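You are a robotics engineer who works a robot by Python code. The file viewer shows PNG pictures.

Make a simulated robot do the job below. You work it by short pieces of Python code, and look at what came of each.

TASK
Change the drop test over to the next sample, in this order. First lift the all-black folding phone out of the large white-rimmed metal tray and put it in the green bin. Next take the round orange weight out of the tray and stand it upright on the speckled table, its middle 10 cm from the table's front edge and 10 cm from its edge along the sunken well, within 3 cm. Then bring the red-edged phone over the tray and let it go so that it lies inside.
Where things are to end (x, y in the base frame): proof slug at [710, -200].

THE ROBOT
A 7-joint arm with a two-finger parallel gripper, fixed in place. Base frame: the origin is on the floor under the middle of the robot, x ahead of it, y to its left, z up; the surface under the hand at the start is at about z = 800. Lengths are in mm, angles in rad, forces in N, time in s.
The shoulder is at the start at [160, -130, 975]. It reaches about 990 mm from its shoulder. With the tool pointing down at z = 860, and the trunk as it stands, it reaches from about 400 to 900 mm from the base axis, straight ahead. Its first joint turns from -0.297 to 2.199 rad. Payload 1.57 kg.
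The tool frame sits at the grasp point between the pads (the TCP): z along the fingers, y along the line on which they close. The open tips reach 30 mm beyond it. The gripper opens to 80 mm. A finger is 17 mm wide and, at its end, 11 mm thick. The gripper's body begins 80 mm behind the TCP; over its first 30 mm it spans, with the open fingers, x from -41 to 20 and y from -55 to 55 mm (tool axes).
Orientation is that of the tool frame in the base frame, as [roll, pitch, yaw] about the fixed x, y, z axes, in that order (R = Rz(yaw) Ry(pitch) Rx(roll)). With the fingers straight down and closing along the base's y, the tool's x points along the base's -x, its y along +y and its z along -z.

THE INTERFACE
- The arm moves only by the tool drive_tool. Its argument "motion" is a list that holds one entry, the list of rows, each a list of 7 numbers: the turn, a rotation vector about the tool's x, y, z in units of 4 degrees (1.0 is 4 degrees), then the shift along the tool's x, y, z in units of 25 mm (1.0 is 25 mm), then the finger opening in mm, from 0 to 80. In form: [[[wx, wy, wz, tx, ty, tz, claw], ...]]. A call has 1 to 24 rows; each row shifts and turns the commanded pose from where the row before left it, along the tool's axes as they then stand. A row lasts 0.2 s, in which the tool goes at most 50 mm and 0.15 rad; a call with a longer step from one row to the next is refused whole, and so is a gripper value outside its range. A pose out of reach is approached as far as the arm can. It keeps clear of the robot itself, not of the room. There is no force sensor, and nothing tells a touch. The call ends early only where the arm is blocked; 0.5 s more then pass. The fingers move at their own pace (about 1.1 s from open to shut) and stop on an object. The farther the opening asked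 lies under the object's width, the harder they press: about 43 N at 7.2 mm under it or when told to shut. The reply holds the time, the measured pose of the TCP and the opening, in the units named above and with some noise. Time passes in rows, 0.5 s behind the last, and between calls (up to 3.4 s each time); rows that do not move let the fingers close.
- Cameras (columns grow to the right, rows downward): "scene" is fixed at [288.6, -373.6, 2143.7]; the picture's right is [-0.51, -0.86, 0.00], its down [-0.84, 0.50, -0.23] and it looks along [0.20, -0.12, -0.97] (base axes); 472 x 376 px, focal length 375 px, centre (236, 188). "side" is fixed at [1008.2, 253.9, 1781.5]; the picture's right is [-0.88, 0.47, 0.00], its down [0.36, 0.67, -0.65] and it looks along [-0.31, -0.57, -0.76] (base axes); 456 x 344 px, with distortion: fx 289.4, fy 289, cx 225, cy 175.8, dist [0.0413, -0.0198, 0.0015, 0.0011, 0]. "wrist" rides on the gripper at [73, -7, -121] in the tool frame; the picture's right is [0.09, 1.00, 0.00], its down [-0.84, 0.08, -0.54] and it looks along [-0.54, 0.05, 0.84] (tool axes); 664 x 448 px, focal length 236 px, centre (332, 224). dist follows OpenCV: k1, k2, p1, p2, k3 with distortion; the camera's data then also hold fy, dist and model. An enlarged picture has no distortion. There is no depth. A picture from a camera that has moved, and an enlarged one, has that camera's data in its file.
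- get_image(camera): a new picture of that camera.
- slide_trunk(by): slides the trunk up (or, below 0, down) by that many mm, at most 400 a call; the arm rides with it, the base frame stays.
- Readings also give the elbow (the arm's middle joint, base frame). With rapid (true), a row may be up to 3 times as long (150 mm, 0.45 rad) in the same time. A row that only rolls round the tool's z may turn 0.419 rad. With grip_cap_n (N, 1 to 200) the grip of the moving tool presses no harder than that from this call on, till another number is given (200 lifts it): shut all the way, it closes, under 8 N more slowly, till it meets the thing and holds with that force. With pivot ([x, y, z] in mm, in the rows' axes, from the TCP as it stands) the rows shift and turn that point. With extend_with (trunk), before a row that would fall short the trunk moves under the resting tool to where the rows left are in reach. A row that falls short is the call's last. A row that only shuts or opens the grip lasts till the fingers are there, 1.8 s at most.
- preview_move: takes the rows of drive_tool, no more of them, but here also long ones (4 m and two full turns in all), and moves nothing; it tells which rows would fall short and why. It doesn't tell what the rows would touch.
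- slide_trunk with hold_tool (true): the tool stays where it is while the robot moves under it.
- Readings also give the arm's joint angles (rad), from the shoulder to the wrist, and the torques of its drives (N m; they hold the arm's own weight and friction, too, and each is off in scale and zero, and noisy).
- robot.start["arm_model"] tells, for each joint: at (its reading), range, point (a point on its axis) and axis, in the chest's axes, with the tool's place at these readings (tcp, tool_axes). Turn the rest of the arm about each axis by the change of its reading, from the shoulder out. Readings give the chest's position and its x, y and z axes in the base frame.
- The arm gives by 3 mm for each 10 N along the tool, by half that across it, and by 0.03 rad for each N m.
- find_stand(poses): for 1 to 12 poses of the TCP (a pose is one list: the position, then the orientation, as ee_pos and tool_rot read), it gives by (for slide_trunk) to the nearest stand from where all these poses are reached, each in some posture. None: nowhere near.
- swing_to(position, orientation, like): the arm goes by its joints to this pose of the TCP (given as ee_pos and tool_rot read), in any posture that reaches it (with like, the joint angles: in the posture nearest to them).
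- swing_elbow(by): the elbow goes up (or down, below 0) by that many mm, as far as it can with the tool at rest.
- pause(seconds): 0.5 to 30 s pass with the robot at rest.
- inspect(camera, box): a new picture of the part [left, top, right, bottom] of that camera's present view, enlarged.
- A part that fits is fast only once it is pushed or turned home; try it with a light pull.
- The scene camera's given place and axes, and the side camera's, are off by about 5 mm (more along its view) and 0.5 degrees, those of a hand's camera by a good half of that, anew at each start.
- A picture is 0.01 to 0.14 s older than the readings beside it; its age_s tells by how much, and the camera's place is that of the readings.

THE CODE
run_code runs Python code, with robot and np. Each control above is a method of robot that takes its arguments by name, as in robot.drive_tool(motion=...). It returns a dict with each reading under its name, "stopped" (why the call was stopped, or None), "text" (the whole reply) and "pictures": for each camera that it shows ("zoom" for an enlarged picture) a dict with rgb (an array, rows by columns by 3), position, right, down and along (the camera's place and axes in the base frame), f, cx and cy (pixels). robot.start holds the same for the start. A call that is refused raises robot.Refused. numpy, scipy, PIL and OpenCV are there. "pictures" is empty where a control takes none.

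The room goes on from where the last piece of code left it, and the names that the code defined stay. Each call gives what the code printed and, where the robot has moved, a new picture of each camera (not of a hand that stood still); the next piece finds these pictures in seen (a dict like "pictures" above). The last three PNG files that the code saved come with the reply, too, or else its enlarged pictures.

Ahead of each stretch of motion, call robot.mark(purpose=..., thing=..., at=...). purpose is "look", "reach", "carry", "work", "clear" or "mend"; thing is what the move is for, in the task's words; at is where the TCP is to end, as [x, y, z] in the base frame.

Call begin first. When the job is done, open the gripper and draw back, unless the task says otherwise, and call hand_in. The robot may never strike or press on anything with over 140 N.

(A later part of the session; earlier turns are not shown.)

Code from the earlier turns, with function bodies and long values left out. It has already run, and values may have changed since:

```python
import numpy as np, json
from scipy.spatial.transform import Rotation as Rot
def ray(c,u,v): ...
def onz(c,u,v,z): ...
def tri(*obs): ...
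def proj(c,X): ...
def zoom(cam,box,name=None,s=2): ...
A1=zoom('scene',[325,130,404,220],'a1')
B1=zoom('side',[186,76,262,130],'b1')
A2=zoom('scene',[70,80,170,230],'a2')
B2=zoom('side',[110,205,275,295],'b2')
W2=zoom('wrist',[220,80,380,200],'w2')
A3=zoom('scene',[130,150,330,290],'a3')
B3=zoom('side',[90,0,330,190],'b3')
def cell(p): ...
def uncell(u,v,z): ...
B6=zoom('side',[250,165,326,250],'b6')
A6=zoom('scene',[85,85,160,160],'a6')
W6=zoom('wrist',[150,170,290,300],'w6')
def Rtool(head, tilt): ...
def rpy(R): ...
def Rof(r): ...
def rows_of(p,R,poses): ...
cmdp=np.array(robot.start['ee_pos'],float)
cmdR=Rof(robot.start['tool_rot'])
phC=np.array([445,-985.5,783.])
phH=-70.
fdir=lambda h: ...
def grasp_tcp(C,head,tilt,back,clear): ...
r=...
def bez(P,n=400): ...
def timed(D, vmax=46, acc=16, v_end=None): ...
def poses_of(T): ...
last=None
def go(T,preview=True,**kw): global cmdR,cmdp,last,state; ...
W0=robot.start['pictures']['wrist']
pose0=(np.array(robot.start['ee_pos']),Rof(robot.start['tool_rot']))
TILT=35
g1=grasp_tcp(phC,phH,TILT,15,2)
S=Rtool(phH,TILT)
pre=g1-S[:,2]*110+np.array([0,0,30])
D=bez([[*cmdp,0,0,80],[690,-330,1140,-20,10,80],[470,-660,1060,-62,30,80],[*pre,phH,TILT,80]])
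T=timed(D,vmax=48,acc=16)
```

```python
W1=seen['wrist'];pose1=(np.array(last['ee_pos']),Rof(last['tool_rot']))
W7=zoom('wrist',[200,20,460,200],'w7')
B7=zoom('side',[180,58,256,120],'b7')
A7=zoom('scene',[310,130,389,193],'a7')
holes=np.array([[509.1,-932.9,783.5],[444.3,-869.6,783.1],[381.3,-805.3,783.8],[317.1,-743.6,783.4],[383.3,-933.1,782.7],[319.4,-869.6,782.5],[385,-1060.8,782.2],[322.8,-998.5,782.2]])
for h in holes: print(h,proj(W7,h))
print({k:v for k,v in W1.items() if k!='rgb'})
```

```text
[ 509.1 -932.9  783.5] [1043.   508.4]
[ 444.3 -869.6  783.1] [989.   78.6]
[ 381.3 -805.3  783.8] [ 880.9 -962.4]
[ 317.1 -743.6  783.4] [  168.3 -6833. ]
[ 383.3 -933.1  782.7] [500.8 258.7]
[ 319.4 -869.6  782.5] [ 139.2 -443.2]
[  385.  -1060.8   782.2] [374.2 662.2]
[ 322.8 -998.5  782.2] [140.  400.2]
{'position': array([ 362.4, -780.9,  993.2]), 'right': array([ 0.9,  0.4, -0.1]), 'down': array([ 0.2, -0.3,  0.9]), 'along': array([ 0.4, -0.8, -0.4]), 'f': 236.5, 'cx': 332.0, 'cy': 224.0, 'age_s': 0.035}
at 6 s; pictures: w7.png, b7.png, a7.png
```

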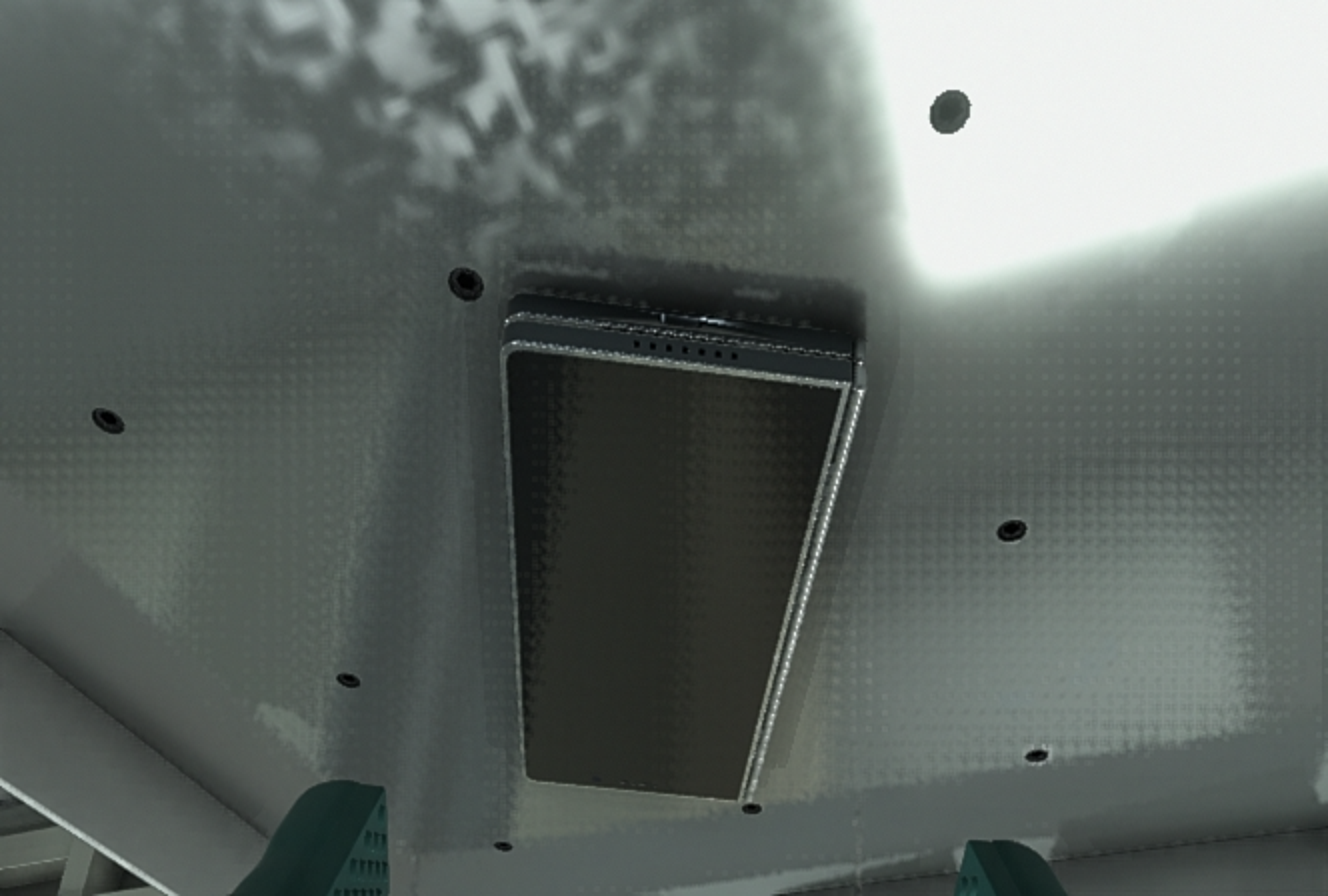

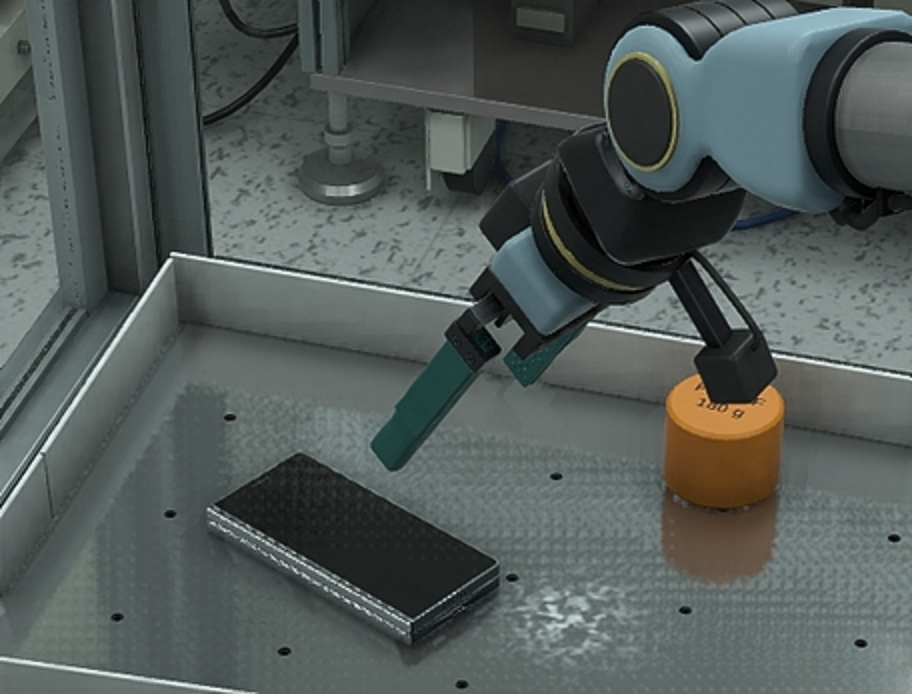

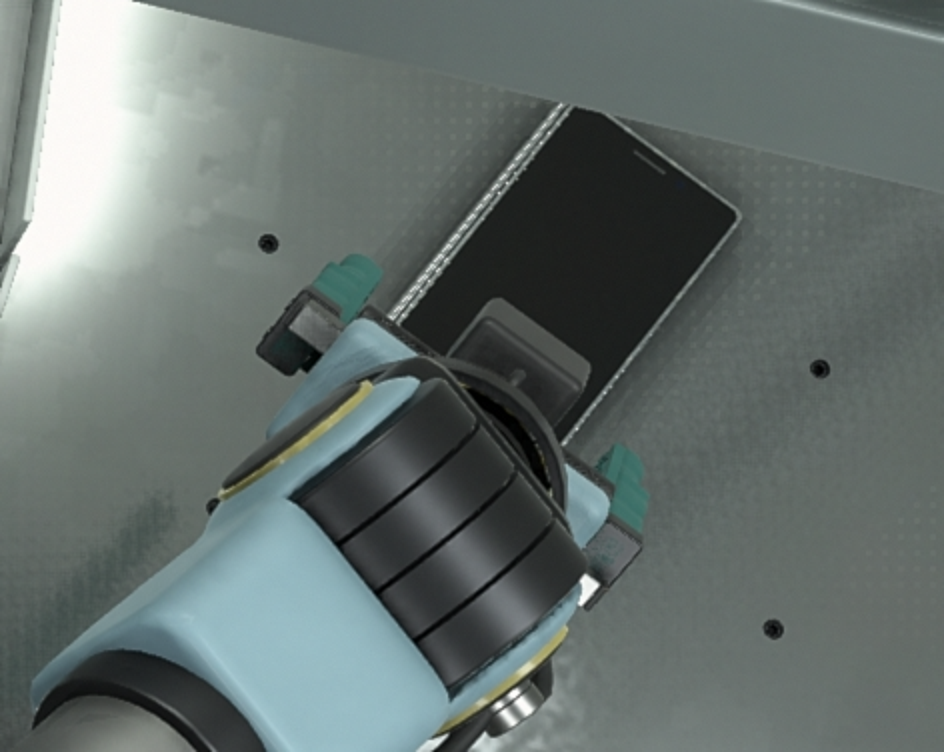

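```python
from scipy.optimize import least_squares
def tool2base(pose,x): return pose[0]+pose[1]@np.array(x,float)
for n,x in [('L',[8.5,-40,30]),('R',[8.5,40,30]),('L-',[-8.5,-40,30]),('R-',[-8.5,40,30])]:
    X=tool2base(pose1,x);print(n,'W7',proj(W7,X),'B7',proj(B7,X),'A7',proj(A7,X),'B6',proj(B6,tool2base(pose0,x)),'W6',proj(W6,tool2base(pose0,x)))
WL=zoom('wrist',[230,160,310,215],'wl')
WR=zoom('wrist',[360,170,440,225],'wr')
for n,x in [('L',[8.5,-40,30]),('R',[8.5,40,30]),('L-',[-8.5,-40,30]),('R-',[-8.5,40,30])]:
    X=tool2base(pose1,x);print(n,proj(WL,X),proj(WR,X))
W8=zoom('wrist',[10,0,240,155],'w8')
```

```text
L W7 [390.7 783.9] B7 [537.1 375.7] A7 [598.6 479.3] B6 [296.  370.2] W6 [1038.4   72.5]
R W7 [972.4 834.1] B7 [421.1 450.8] A7 [371.1 312.1] B6 [439.7 561.3] W6 [1836.5  142.3]
L- W7 [395.3 896. ] B7 [514.8 346.5] A7 [637.4 433.4] B6 [252.5 390.7] W6 [1044.7  225.3]
R- W7 [945.9 940.9] B7 [398.2 420.9] A7 [408.2 265.7] B6 [394.4 584.5] W6 [1800.6  288. ]
L [745.8 284. ] [-1372.    121.2]
R [2649.5  448. ] [531.7 285.2]
L- [760.9 650.8] [-1356.9   488. ]
R- [2562.8  797.7] [445.  634.9]
at 6 s; pictures: wl.png, wr.png, w8.png
```

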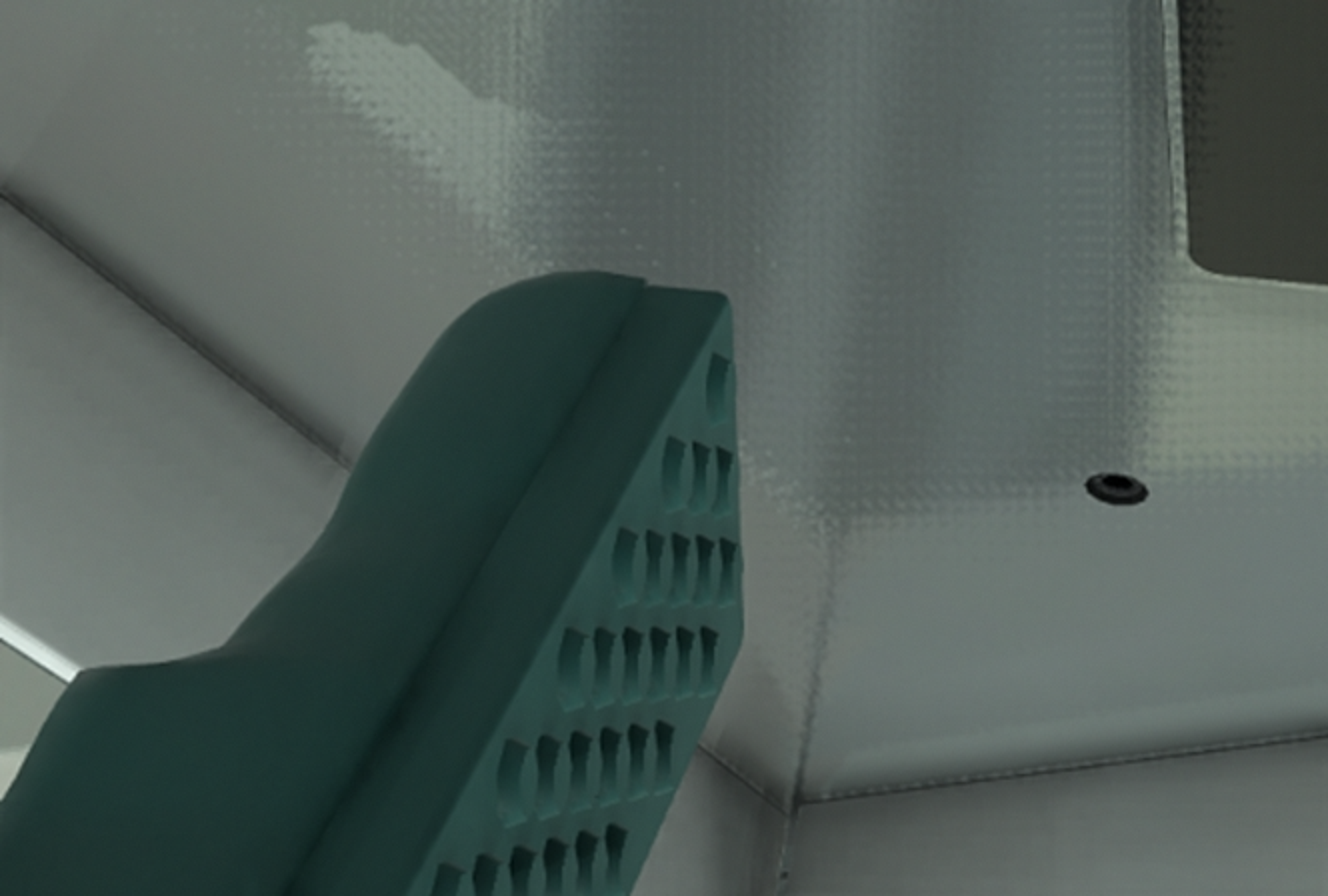

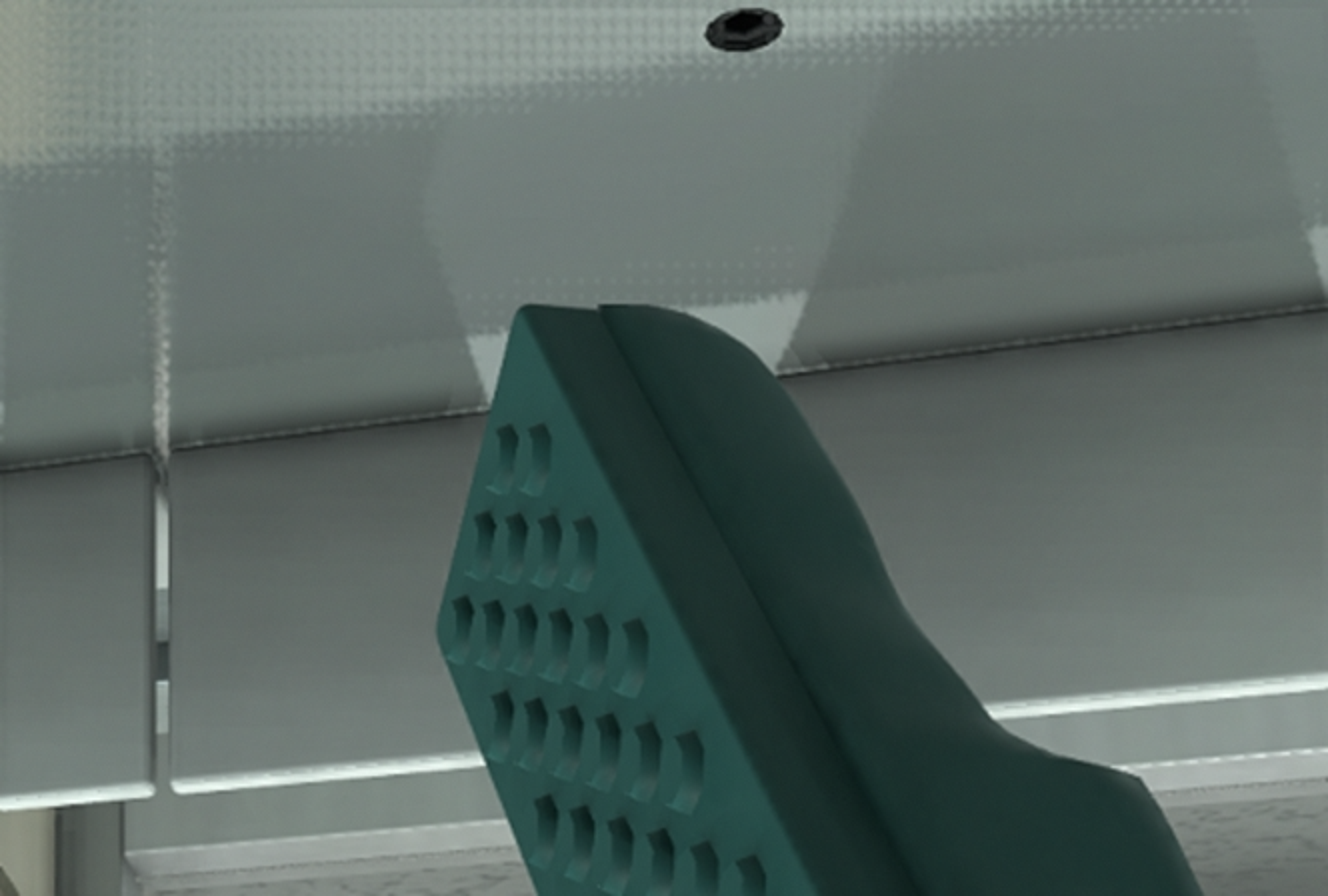

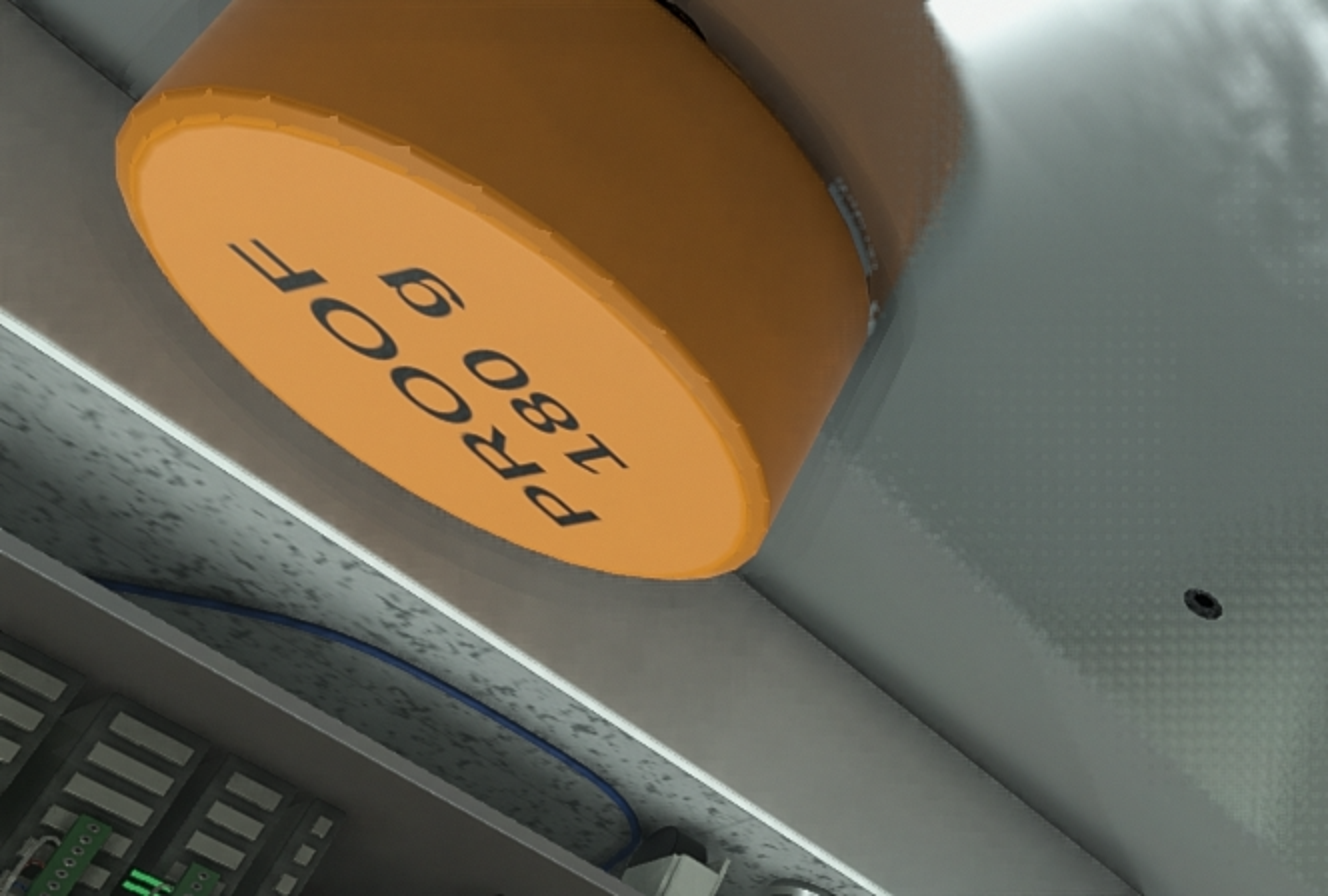

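```python
OBS={}  # name -> list of (kind, cam, pose, u, v, sigma_px)
def add(n,*o):
    for x in o: OBS.setdefault(n,[]).append(x)
a=lambda c,u,v,s=1.5:('scene',c,None,u,v,s)
b=lambda c,u,v,s=1.5:('side',c,None,u,v,s)
w=lambda c,pose,u,v,s=2.:('wrist',c,pose,u,v,s)
add('h0',a(A1,204,170),b(B1,200,504),w(W7,pose1,1012,530))
add('h1',a(A1,168,355),b(B1,390,540),w(W7,pose1,950,111))
add('h2',a(A1,127,544),b(B1,580,577));add('h3',a(A1,91,737),b(B1,775,613))
add('h4',a(A1,361,399),b(B1,443,426),w(W7,pose1,465,284))
add('h5',a(A1,325,589),b(B1,629,461))
add('h6',a(A1,590,258),b(B1,318,287),w(W7,pose1,348,680))
add('h7',a(A1,558,440),b(B1,490,318),w(W7,pose1,108,420))
add('h8',b(B1,22,468),w(W7,pose1,1036,755));add('h9',b(B1,79,358),w(W7,pose1,752,808));add('h10',b(B1,143,255),w(W7,pose1,503,846))
add('pFR',a(A1,537,151,3),b(B1,217,292,3),w(W7,pose1,525,779,4))
add('pNR',a(A1,356,380,3),b(B1,431,410,3),w(W7,pose1,502,343,4))
add('pNL',a(A1,238,294,3),b(B1,336,474,3),w(W7,pose1,858,386,6))
add('pFL',b(B1,118,352,3),w(W7,pose1,748,801,5))
for i,(aa,bb,ww) in enumerate([((428,500),(582,394),(422,676)),((500,550),(644,318),(305,440)),((378,706),(821,443),(803,247)),((306,657),(762,521),(893,503))]):
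    add('r%d'%i,a(A2,*aa,3),b(B2,*bb,3),w(W2,pose0,*ww,6))
for i,(aa,bb) in enumerate([((306,78),(58,437)),((508,38),(66,219)),((553,295),(396,167)),((346,338),(419,378))]):
    add('bin%d'%i,a(A2,*aa,4),b(B2,*bb,4))
add('bin2',w(W6,pose0,322,263,8))
add('binnotch',a(A6,583,547,3),w(W6,pose0,367,270,4));add('binfront',a(A6,604,590,5),w(W6,pose0,452,200,6))
add('pl0',a(A3,373,46,2),w(W0,pose0,134,123.5,1));add('pl1',a(A3,306,283,2),w(W0,pose0,182,58,1));add('pl2',a(A3,616,105,2),w(W0,pose0,35,40,1),b(B3,420,633,2))
add('corner',a(A3,115,436,3),b(B2,864,188,3),w(W0,pose0,230,9,1.5))
add('wg',a(A1,597,621,3),b(B1,686,252,3),w(W8,pose1,423,293,10))
add('wP',a(A1,647,582,3),b(B1,647,224,3),w(W8,pose1,552,508,10))
FIX=[([8.2,-40,30],w(WL,pose1,728,292,10),pose1),([-8.2,-40,30],w(WL,pose1,744,645,10),pose1),([8.2,40,30],w(WR,pose1,520,304,10),pose1),([-8.2,40,30],w(WR,pose1,436,632,10),pose1),
     ([8.2,-40,30],b(B7,527,386,2),pose1),([-8.2,-40,30],b(B7,505,358,2),pose1),([8.2,-40,30],b(B6,283,378,3),pose0),([-8.2,-40,30],b(B6,243,403,3),pose0)]
def corr(c,x):
    M=np.column_stack([c['right'],c['down'],c['along']]);M2=M@Rot.from_rotvec(x[3:]).as_matrix()
    d=dict(c);d['position']=np.array(c['position'])+M@x[:3];d['right'],d['down'],d['along']=M2.T
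    return d
IDX={'scene':0,'side':6,'wrist':12}
def solve():
    global CX,PT
    names=list(OBS);X0=[tri(*[(o[1],o[3],o[4]) for o in OBS[n]])[0] for n in names]
    pk=list({id(o[2]) for n in names for o in OBS[n] if o[2] is not None})
    def res(x,show=False):
        r=[];pts=x[18+6*len(pk):].reshape(-1,3)
        def cam(o):
            c=corr(o[1],x[IDX[o[0]]:IDX[o[0]]+6])
            return c
        for n,X in zip(names,pts):
            for o in OBS[n]:
                c=cam(o)
                if o[2] is not None:
                    k=pk.index(id(o[2]));c=corr(c,x[18+6*k:24+6*k])
                e=(proj(c,X)-o[3:5])/o[5];r+=list(e)
                if show and np.abs(e).max()>2: print('  out',n,o[0],e*o[5])
        for xt,o,pose in FIX:
            e=(proj(cam(o),tool2base(pose,xt))-o[3:5])/o[5];r+=list(e)
            if show and np.abs(e).max()>2: print('  out fix',xt,o[0],e*o[5])
        sg=np.array([4,4,7,.007,.007,.007]*2+[2,2,3.5,.004,.004,.004]+[.4,.4,.4,.0015,.0015,.0015]*len(pk))
        r+=list(x[:len(sg)]/sg)
        hz=np.array([X[2] for n,X in zip(names,pts) if n[0]=='h']);r+=list((hz-hz.mean())/.4)
        return np.array(r)
    s=least_squares(res,np.r_[np.zeros(18+6*len(pk)),np.ravel(X0)],x_scale='jac',loss='soft_l1')
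    res(s.x,True);CX=s.x[:18];PT=dict(zip(names,s.x[18+6*len(pk):].reshape(-1,3)))
    C=np.linalg.inv(s.jac.T@s.jac);sd=np.sqrt(np.diag(C))[18+6*len(pk):].reshape(-1,3)
    for k,i in IDX.items(): print(k,CX[i:i+3],np.degrees(CX[i+3:i+6]).round(2).tolist())
    for n,q in zip(names,sd): print(n,PT[n],q)
def cc(c,k): return corr(c,CX[IDX[k]:IDX[k]+6])
solve()
```

```text
scene [ 0.6 -0.7 -4.3] [0.04, 0.24, -0.19]
side [ 1.6 -0.7 -0.1] [0.16, 0.14, -0.06]
wrist [ 0.2 -0.4  0.5] [-0.04, 0.15, -0.24]
h0 [ 504.9 -937.6  786.7] [0.7 1.1 1. ]
h1 [ 440.2 -874.1  786.7] [0.6 0.9 1. ]
h2 [ 376.8 -810.1  786.7] [0.8 1.  1. ]
h3 [ 312.4 -748.2  786.7] [0.8 1.  1. ]
h4 [ 378.8 -937.8  786.7] [0.6 1.  1. ]
h5 [ 315.  -874.1  786.6] [0.8 1.1 1. ]
h6 [  380.7 -1065.5   786.7] [0.7 1.4 1. ]
h7 [  318.4 -1003.    786.6] [0.7 1.2 1. ]
h8 [  566.1 -1001.2   786.6] [0.9 1.3 1. ]
h9 [  508.2 -1066.8   786.7] [0.9 1.5 1. ]
h10 [  445.2 -1130.5   786.7] [0.9 1.7 1. ]
pFR [  434.  -1067.5   800. ] [1.  2.2 2. ]
pNR [ 386.7 -935.2  800.3] [0.8 1.9 2.2]
pNL [ 447.5 -912.3  801.1] [1.  1.7 2.1]
pFL [  496.2 -1045.8   799.5] [1.3 2.7 2.2]
r0 [ 821.5 -159.9  804. ] [1.7 1.6 3.9]
r1 [ 760.6 -188.   803. ] [1.6 1.7 4.1]
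r2 [702.3 -60.8 801. ] [1.5 1.4 4.2]
r3 [761.1 -33.4 805.1] [1.6 1.5 4.1]
bin0 [1115.2 -238.8  895.9] [2.8 2.7 5. ]
bin1 [1072.5 -379.9  893.1] [2.9 3.  5. ]
bin2 [ 874.2 -317.   898.6] [2.1 2.4 3.9]
bin3 [ 919.3 -176.3  894.8] [2.5 2.4 4.9]
binnotch [ 876.8 -307.9  896.8] [1.9 1.6 2.8]
binfront [ 876.1 -305.   857.4] [2.6 2.1 4.4]
pl0 [ 802.  -550.5  615. ] [2.6 2.6 5.7]
pl1 [ 642.5 -391.2  610.3] [1.9 2.1 5.6]
pl2 [ 641.6 -712.   611.3] [2.2 2.7 4.3]
corner [ 570.3 -206.6  795.3] [1.7 1.8 4.2]
wg [ 243.2 -949.9  832. ] [1.3 1.8 2.1]
wP [ 246.6 -978.7  832. ] [1.3 2.  2.2]
at 6 s; pictures: none, as the robot has not moved
```

```python
phC=np.mean([PT[k] for k in('pFR','pNR','pNL','pFL')],0);phC[2]=786.5;phH=-70.1
g1=grasp_tcp(phC,phH,TILT,12,2.5);S=Rtool(phH,TILT);print(g1,np.linalg.norm(g1-S[:,2]*225-[161,-131,975]))
D=bez([state,[*(g1-S[:,2]*40+[0,0,15]),phH,TILT,80],[*g1,phH,TILT,80]])
T=timed(D,vmax=30,acc=12,v_end=5);print(len(T))
robot.mark(purpose='reach',thing='all-black folding phone',at=g1.tolist())
go(T)
pose2=(np.array(last['ee_pos']),Rof(last['tool_rot']))
W9=zoom('wrist',[200,110,460,290],'w9')
B9=zoom('side',[180,70,256,130],'b9')
```

```text
[ 432.3 -966.   818.4] 749.4766033144931
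9
t: 8.0
ee_pos: [432.5, -967.0, 818.7]
tool_rot: [3.14, 0.612, 1.92]
grip_width: 79.9
joint angles: [1.189, 1.265, -0.272, 0.586, 0.379, 0.705, -0.183]
joint torques: [-0.73, -31.07, -0.81, -10.17, 0.0, -0.73, -0.11]
elbow: [296.9, -502.2, 1061.8]
joints allow a turn about the tool's z of: [3.316, -3.142]
trunk travel left (down, up): [-550.0, 240.0]
chest position: [161.1, -1.1, 974.4]
chest axes: [[1.0, 0.0, -0.0004], [0.0, 1.0, 0.0007], [0.0004, -0.0007, 1.0]]
stopped None pos err [ 0.2 -1.   0.3] rot err deg [-0.2 -0.1 -0.1]
at 8 s; pictures: scene, wrist, side, w9.png, b9.png
```

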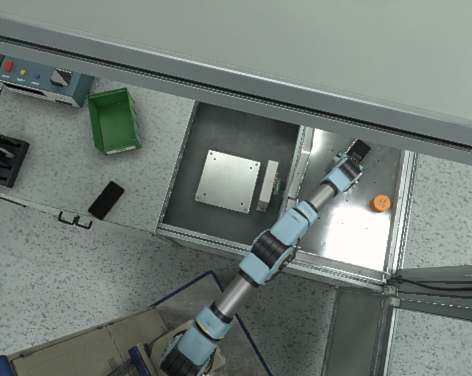

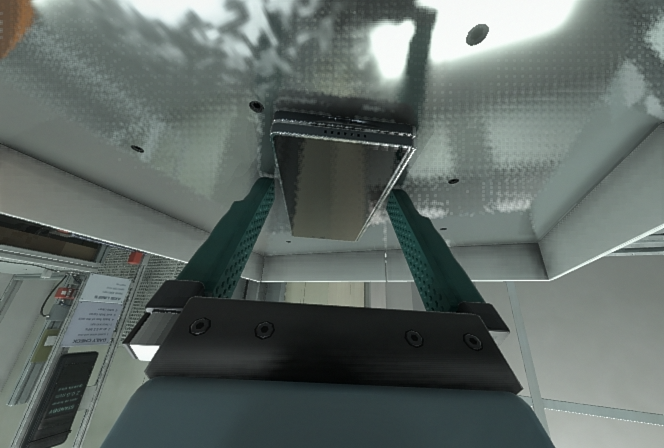

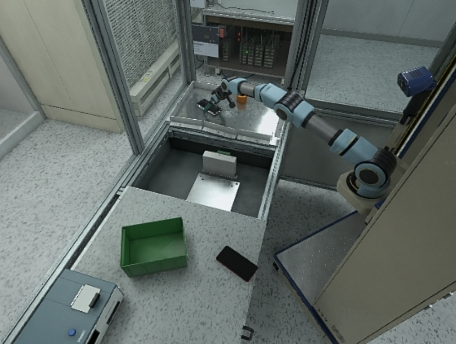

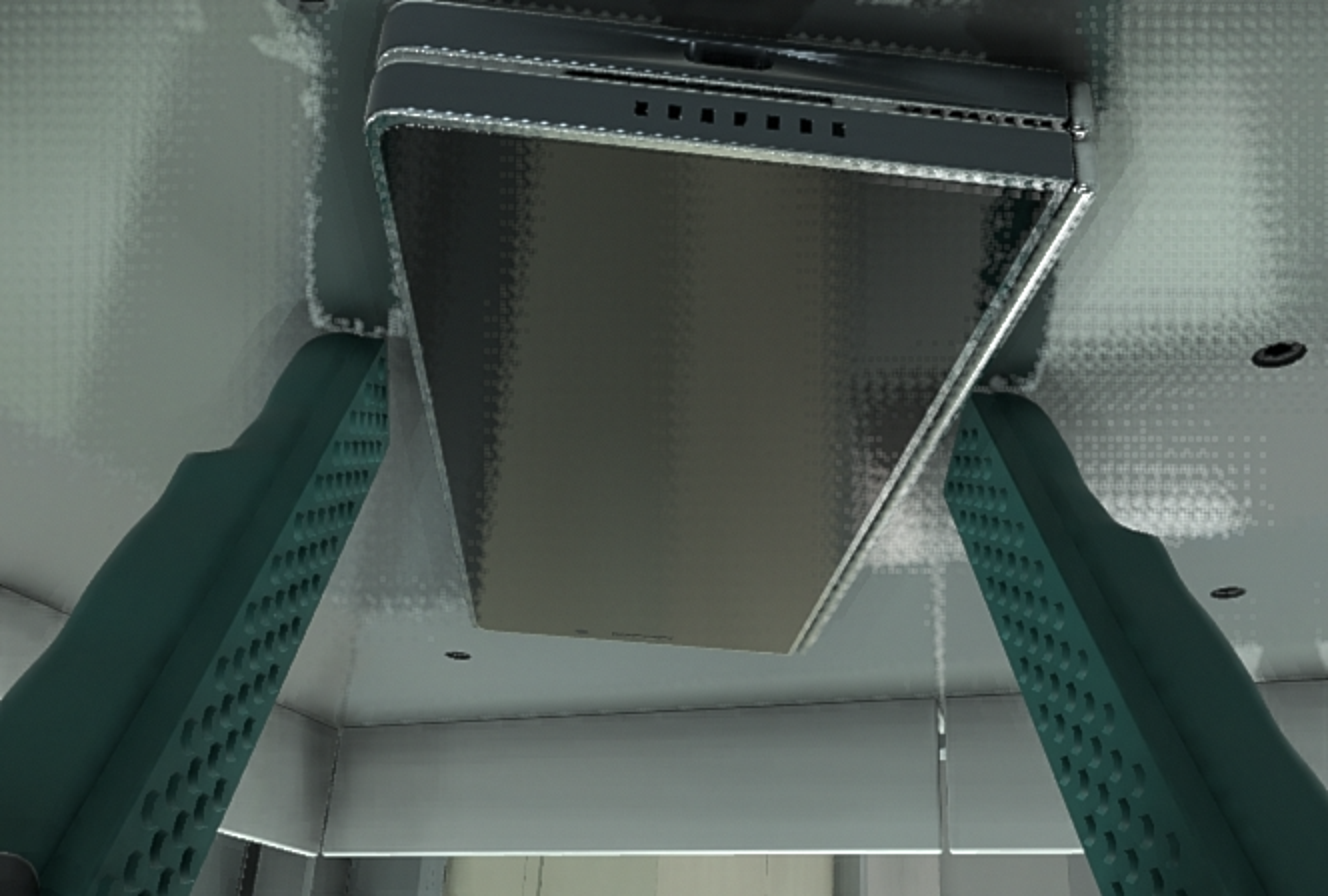

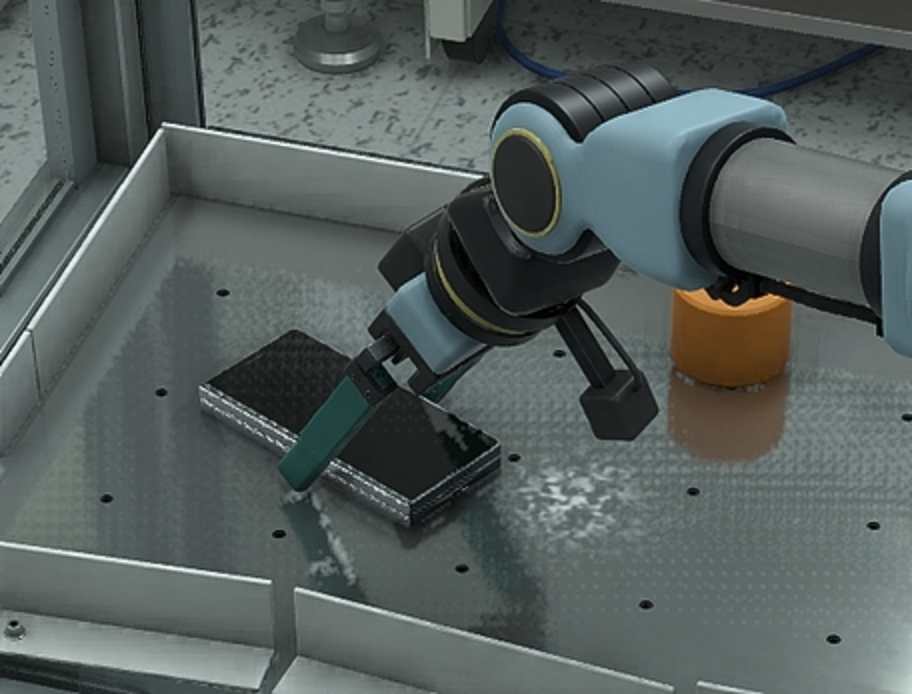

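```python
W9f=seen['wrist']
add('h0',w(W9,pose2,1279,354));add('h8',w(W9,pose2,1228,593));add('h10',w(W9,pose2,458,656))
add('h1',w(W9f,pose2,477.5,34.5,.8));add('h4',w(W9f,pose2,256,106,.7));add('h7',w(W9f,pose2,136.5,148,.7))
add('pFR',w(W9,pose2,476,628,4));add('pNR',w(W9,pose2,364,114,6))
solve()
def grip(g,**kw):
    global last
    last=robot.drive_tool(motion=[[[0,0,0,0,0,0,g]]],**kw);state[5]=g
    print(last['text'])
grip(0,grip_cap_n=35)
W10=zoom('wrist',[200,90,460,270],'w10')
```

```text
scene [ 0.7 -0.6 -4.3] [0.04, 0.24, -0.18]
side [ 1.4 -0.5  0.3] [0.18, 0.15, -0.06]
wrist [ 0.3 -0.3  0.7] [0.0, 0.13, -0.28]
h0 [ 504.5 -937.8  786.8] [0.6 0.8 0.7]
h1 [ 440.  -874.2  786.9] [0.5 0.7 0.7]
h2 [ 376.5 -810.1  786.9] [0.7 0.9 0.8]
h3 [ 312.2 -748.2  786.8] [0.7 0.9 0.8]
h4 [ 378.5 -937.7  786.8] [0.5 0.9 0.8]
h5 [ 314.7 -874.1  786.8] [0.7 1.  0.8]
h6 [  380.3 -1065.5   786.8] [0.6 1.2 0.8]
h7 [  318.  -1002.9   786.8] [0.6 1.  0.8]
h8 [  565.7 -1001.2   786.8] [0.8 1.  0.7]
h9 [  507.8 -1066.7   786.8] [0.8 1.3 0.8]
h10 [  445.  -1130.3   786.9] [0.7 1.5 0.8]
pFR [  433.7 -1067.2   800.5] [0.8 1.8 1.2]
pNR [ 386.4 -934.9  801. ] [0.6 1.7 1.7]
pNL [ 447.2 -912.3  801.2] [1.  1.6 2.1]
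pFL [  495.8 -1045.9   799.6] [1.2 2.7 2.1]
r0 [ 821.4 -160.1  804.1] [1.7 1.6 3.9]
r1 [ 760.5 -188.2  803. ] [1.5 1.7 4.1]
r2 [702.1 -61.  801.1] [1.4 1.4 4.1]
r3 [760.9 -33.6 805.2] [1.6 1.4 4.1]
bin0 [1115.  -239.   895.9] [2.8 2.7 5. ]
bin1 [1072.2 -380.1  893. ] [2.8 3.  5. ]
bin2 [ 874.1 -317.1  898.6] [2.1 2.3 3.9]
bin3 [ 919.1 -176.4  894.8] [2.4 2.4 4.9]
binnotch [ 876.8 -308.1  896.5] [1.8 1.5 2.8]
binfront [ 876.1 -305.2  857.1] [2.6 2.1 4.3]
pl0 [ 801.7 -550.7  615.3] [2.6 2.5 5.6]
pl1 [ 642.3 -391.4  610.8] [1.9 2.  5.6]
pl2 [ 641.3 -712.1  611.8] [2.1 2.7 4.3]
corner [ 570.2 -206.8  795.4] [1.7 1.8 4.2]
wg [ 243.  -949.9  832.2] [1.2 1.8 2.1]
wP [ 246.3 -978.7  832.1] [1.2 1.9 2.2]
t: 8.9
ee_pos: [432.6, -967.0, 818.7]
tool_rot: [3.142, 0.612, 1.918]
grip_width: 67.8
joint angles: [1.189, 1.265, -0.274, 0.583, 0.377, 0.707, -0.18]
joint torques: [-0.95, -31.04, 0.29, -10.19, 0.24, -0.63, -0.23]
elbow: [296.9, -502.2, 1061.8]
joints allow a turn about the tool's z of: [3.316, -3.142]
trunk travel left (down, up): [-550.0, 240.0]
chest position: [161.0, -1.1, 974.4]
chest axes: [[1.0, 0.0, -0.0003], [0.0, 1.0, 0.0007], [0.0003, -0.0007, 1.0]]
at 9 s; pictures: scene, wrist, side, w10.png
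```

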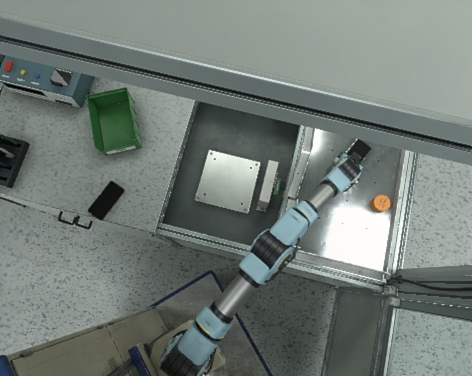

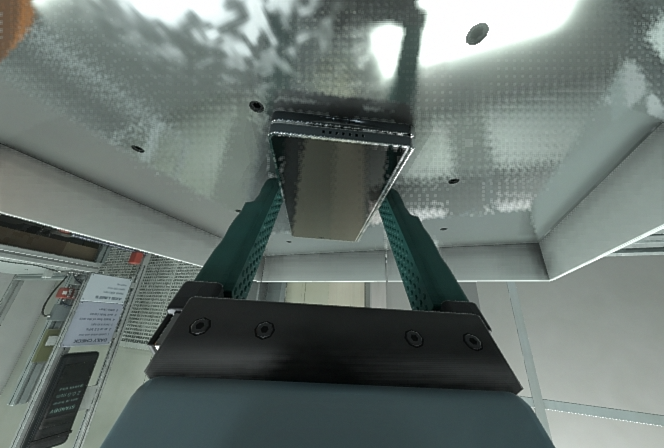

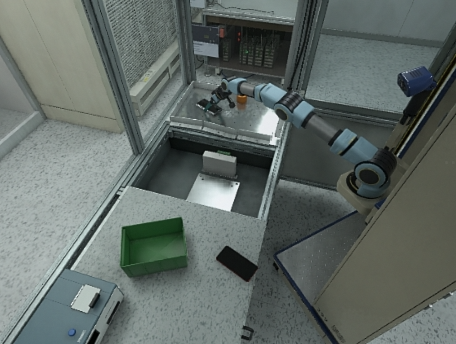

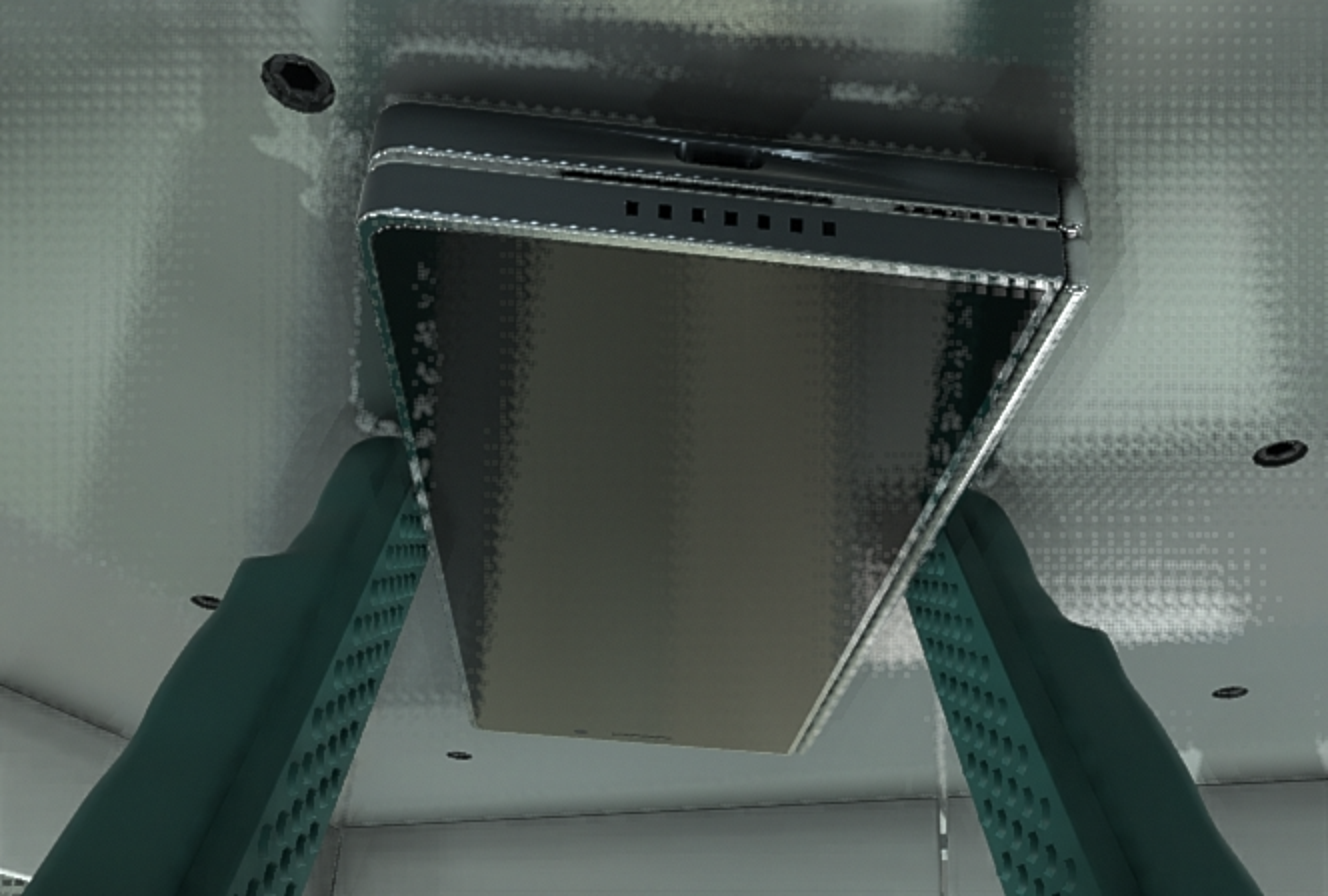

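```python
binC=np.mean([PT['bin%d'%i] for i in range(4)],0);binH=-17.7
offPh=float((phC-cmdp)@fdir(phH));print(binC,offPh)
place1=binC-fdir(binH)*offPh;place1[2]=799+32
robot.mark(purpose='carry',thing='all-black folding phone',at=place1.tolist())
up=cmdp-fdir(phH)*25+np.array([8,3,95])
D=bez([state,[*(cmdp+[0,0,50]-fdir(phH)*5),phH,TILT,0],[*up,phH+1,TILT,0]])
T=timed(D,vmax=35,acc=9,v_end=14);print(len(T))
go(T)
W11=zoom('wrist',[200,90,460,270],'w11')
```

```text
[ 995.1 -278.2  895.6] 25.765834472425144
6
t: 11.5
ee_pos: [432.9, -939.4, 916.3]
tool_rot: [-3.139, 0.611, 1.938]
grip_width: 22.5
joint angles: [1.161, 1.054, -0.267, 0.757, 0.358, 0.749, -0.206]
joint torques: [-1.01, -30.23, -1.29, -10.21, -0.09, -0.78, -0.06]
elbow: [296.9, -474.2, 1141.1]
joints allow a turn about the tool's z of: [3.491, -3.142]
trunk travel left (down, up): [-550.0, 240.0]
chest position: [161.1, -1.1, 974.4]
chest axes: [[1.0, 0.0, -0.0004], [0.0, 1.0, 0.0007], [0.0004, -0.0007, 1.0]]
stopped None pos err [1.1 0.1 2.9] rot err deg [ 0.1 -0.  -0.1]
at 12 s; pictures: scene, wrist, side, w11.png
```

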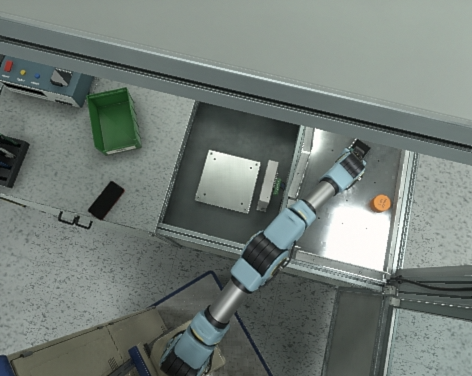

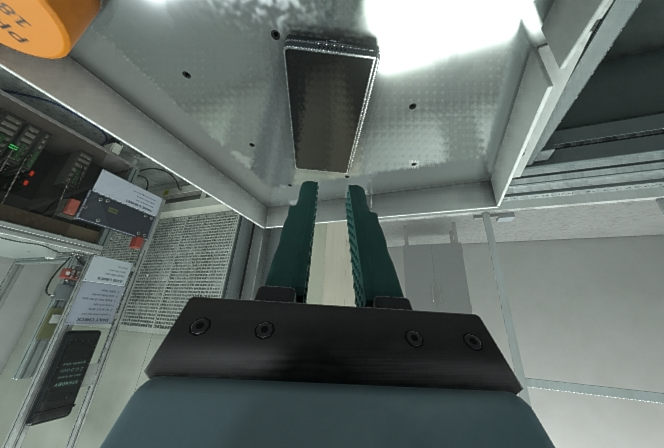

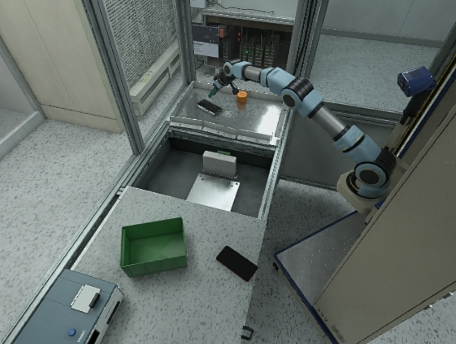

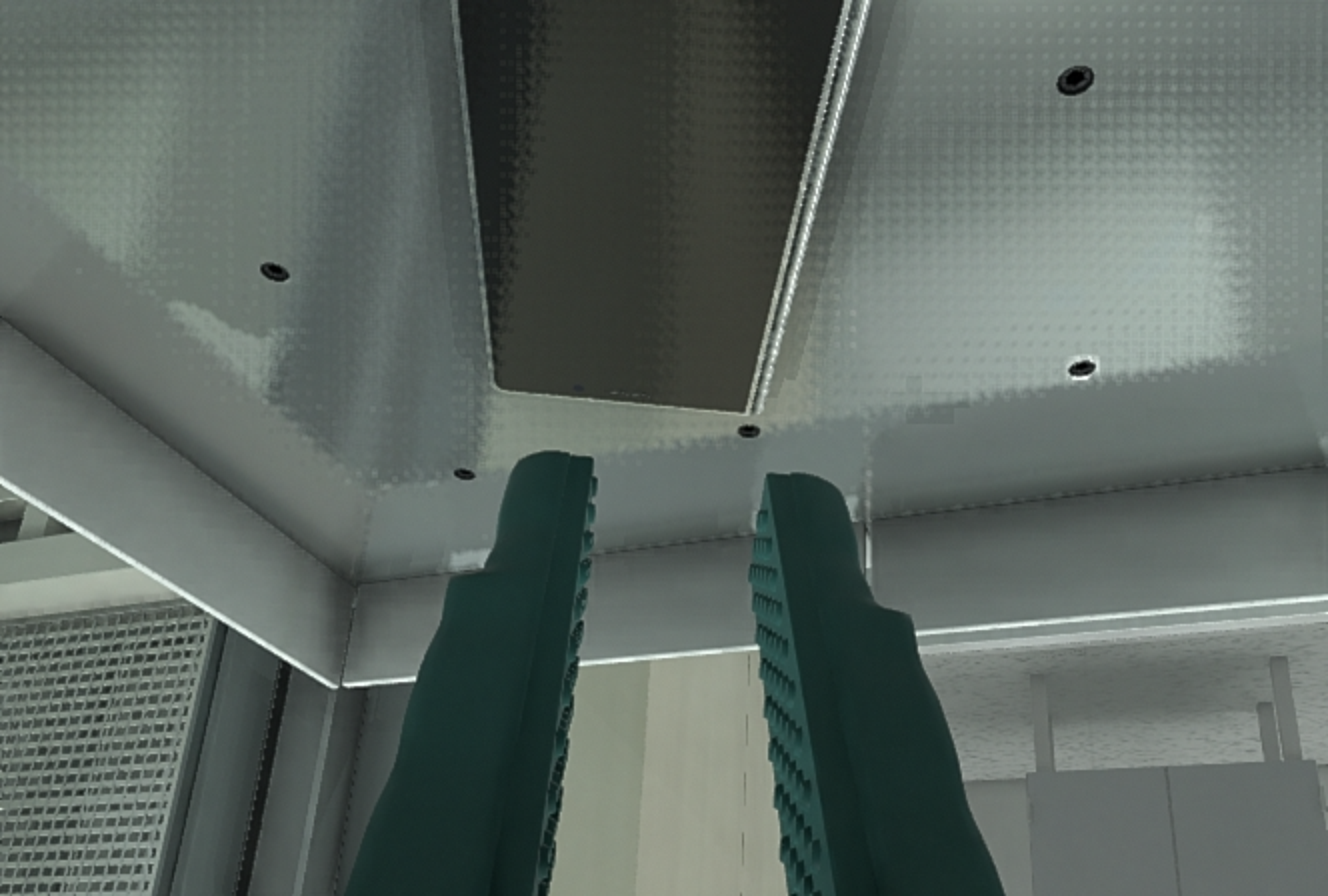

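```python
pose3=(np.array(last['ee_pos']),Rof(last['tool_rot']))
W12=zoom('wrist',[220,25,450,180],'w12')
B12=zoom('side',[186,80,243,123],'b12')
A12=zoom('scene',[322,128,385,178],'a12')
c=cc(W12,'wrist')
for k in('pFR','pNR','pNL','pFL','h4','h0'): print(k,proj(c,PT[k]),proj(cc(B12,'side'),PT[k]),proj(cc(A12,'scene'),PT[k]))
# width in the closed picture
c=cc(W10,'wrist')
for n,p in [('NR',(358,212)),('NL',(1089,288)),('FR',(474,728)),('FL',(800,752))]:
    X=onz(c,*p,800);print(n,X,pose2[1].T@(X-pose2[0]))
```

```text
pFR [427.1 828.1] [289.1 297.2] [751.4 300.9]
pNR [372.5 133.8] [574.8 454.3] [427.6 711. ]
pNL [909. 205.] [448.5 539.8] [215.4 553.1]
pFL [730.3 859.7] [157.1 378.1] [540.8 143.1]
h4 [318.9  48.5] [591.2 477.3] [437.5 746.8]
h0 [1113.2  463.9] [267.1 581.9] [157.1 335.5]
NR [ 386.1 -937.   800. ] [ 46.8 -33.3 -10.1]
NL [ 450.2 -914.1  800. ] [46.5 34.7 -9.7]
FR [  434.3 -1071.6   800. ] [-70.3 -34.2  72.1]
FL [  496.6 -1048.    800. ] [-69.5  32.4  71.7]
at 12 s; pictures: w12.png, b12.png, a12.png
```

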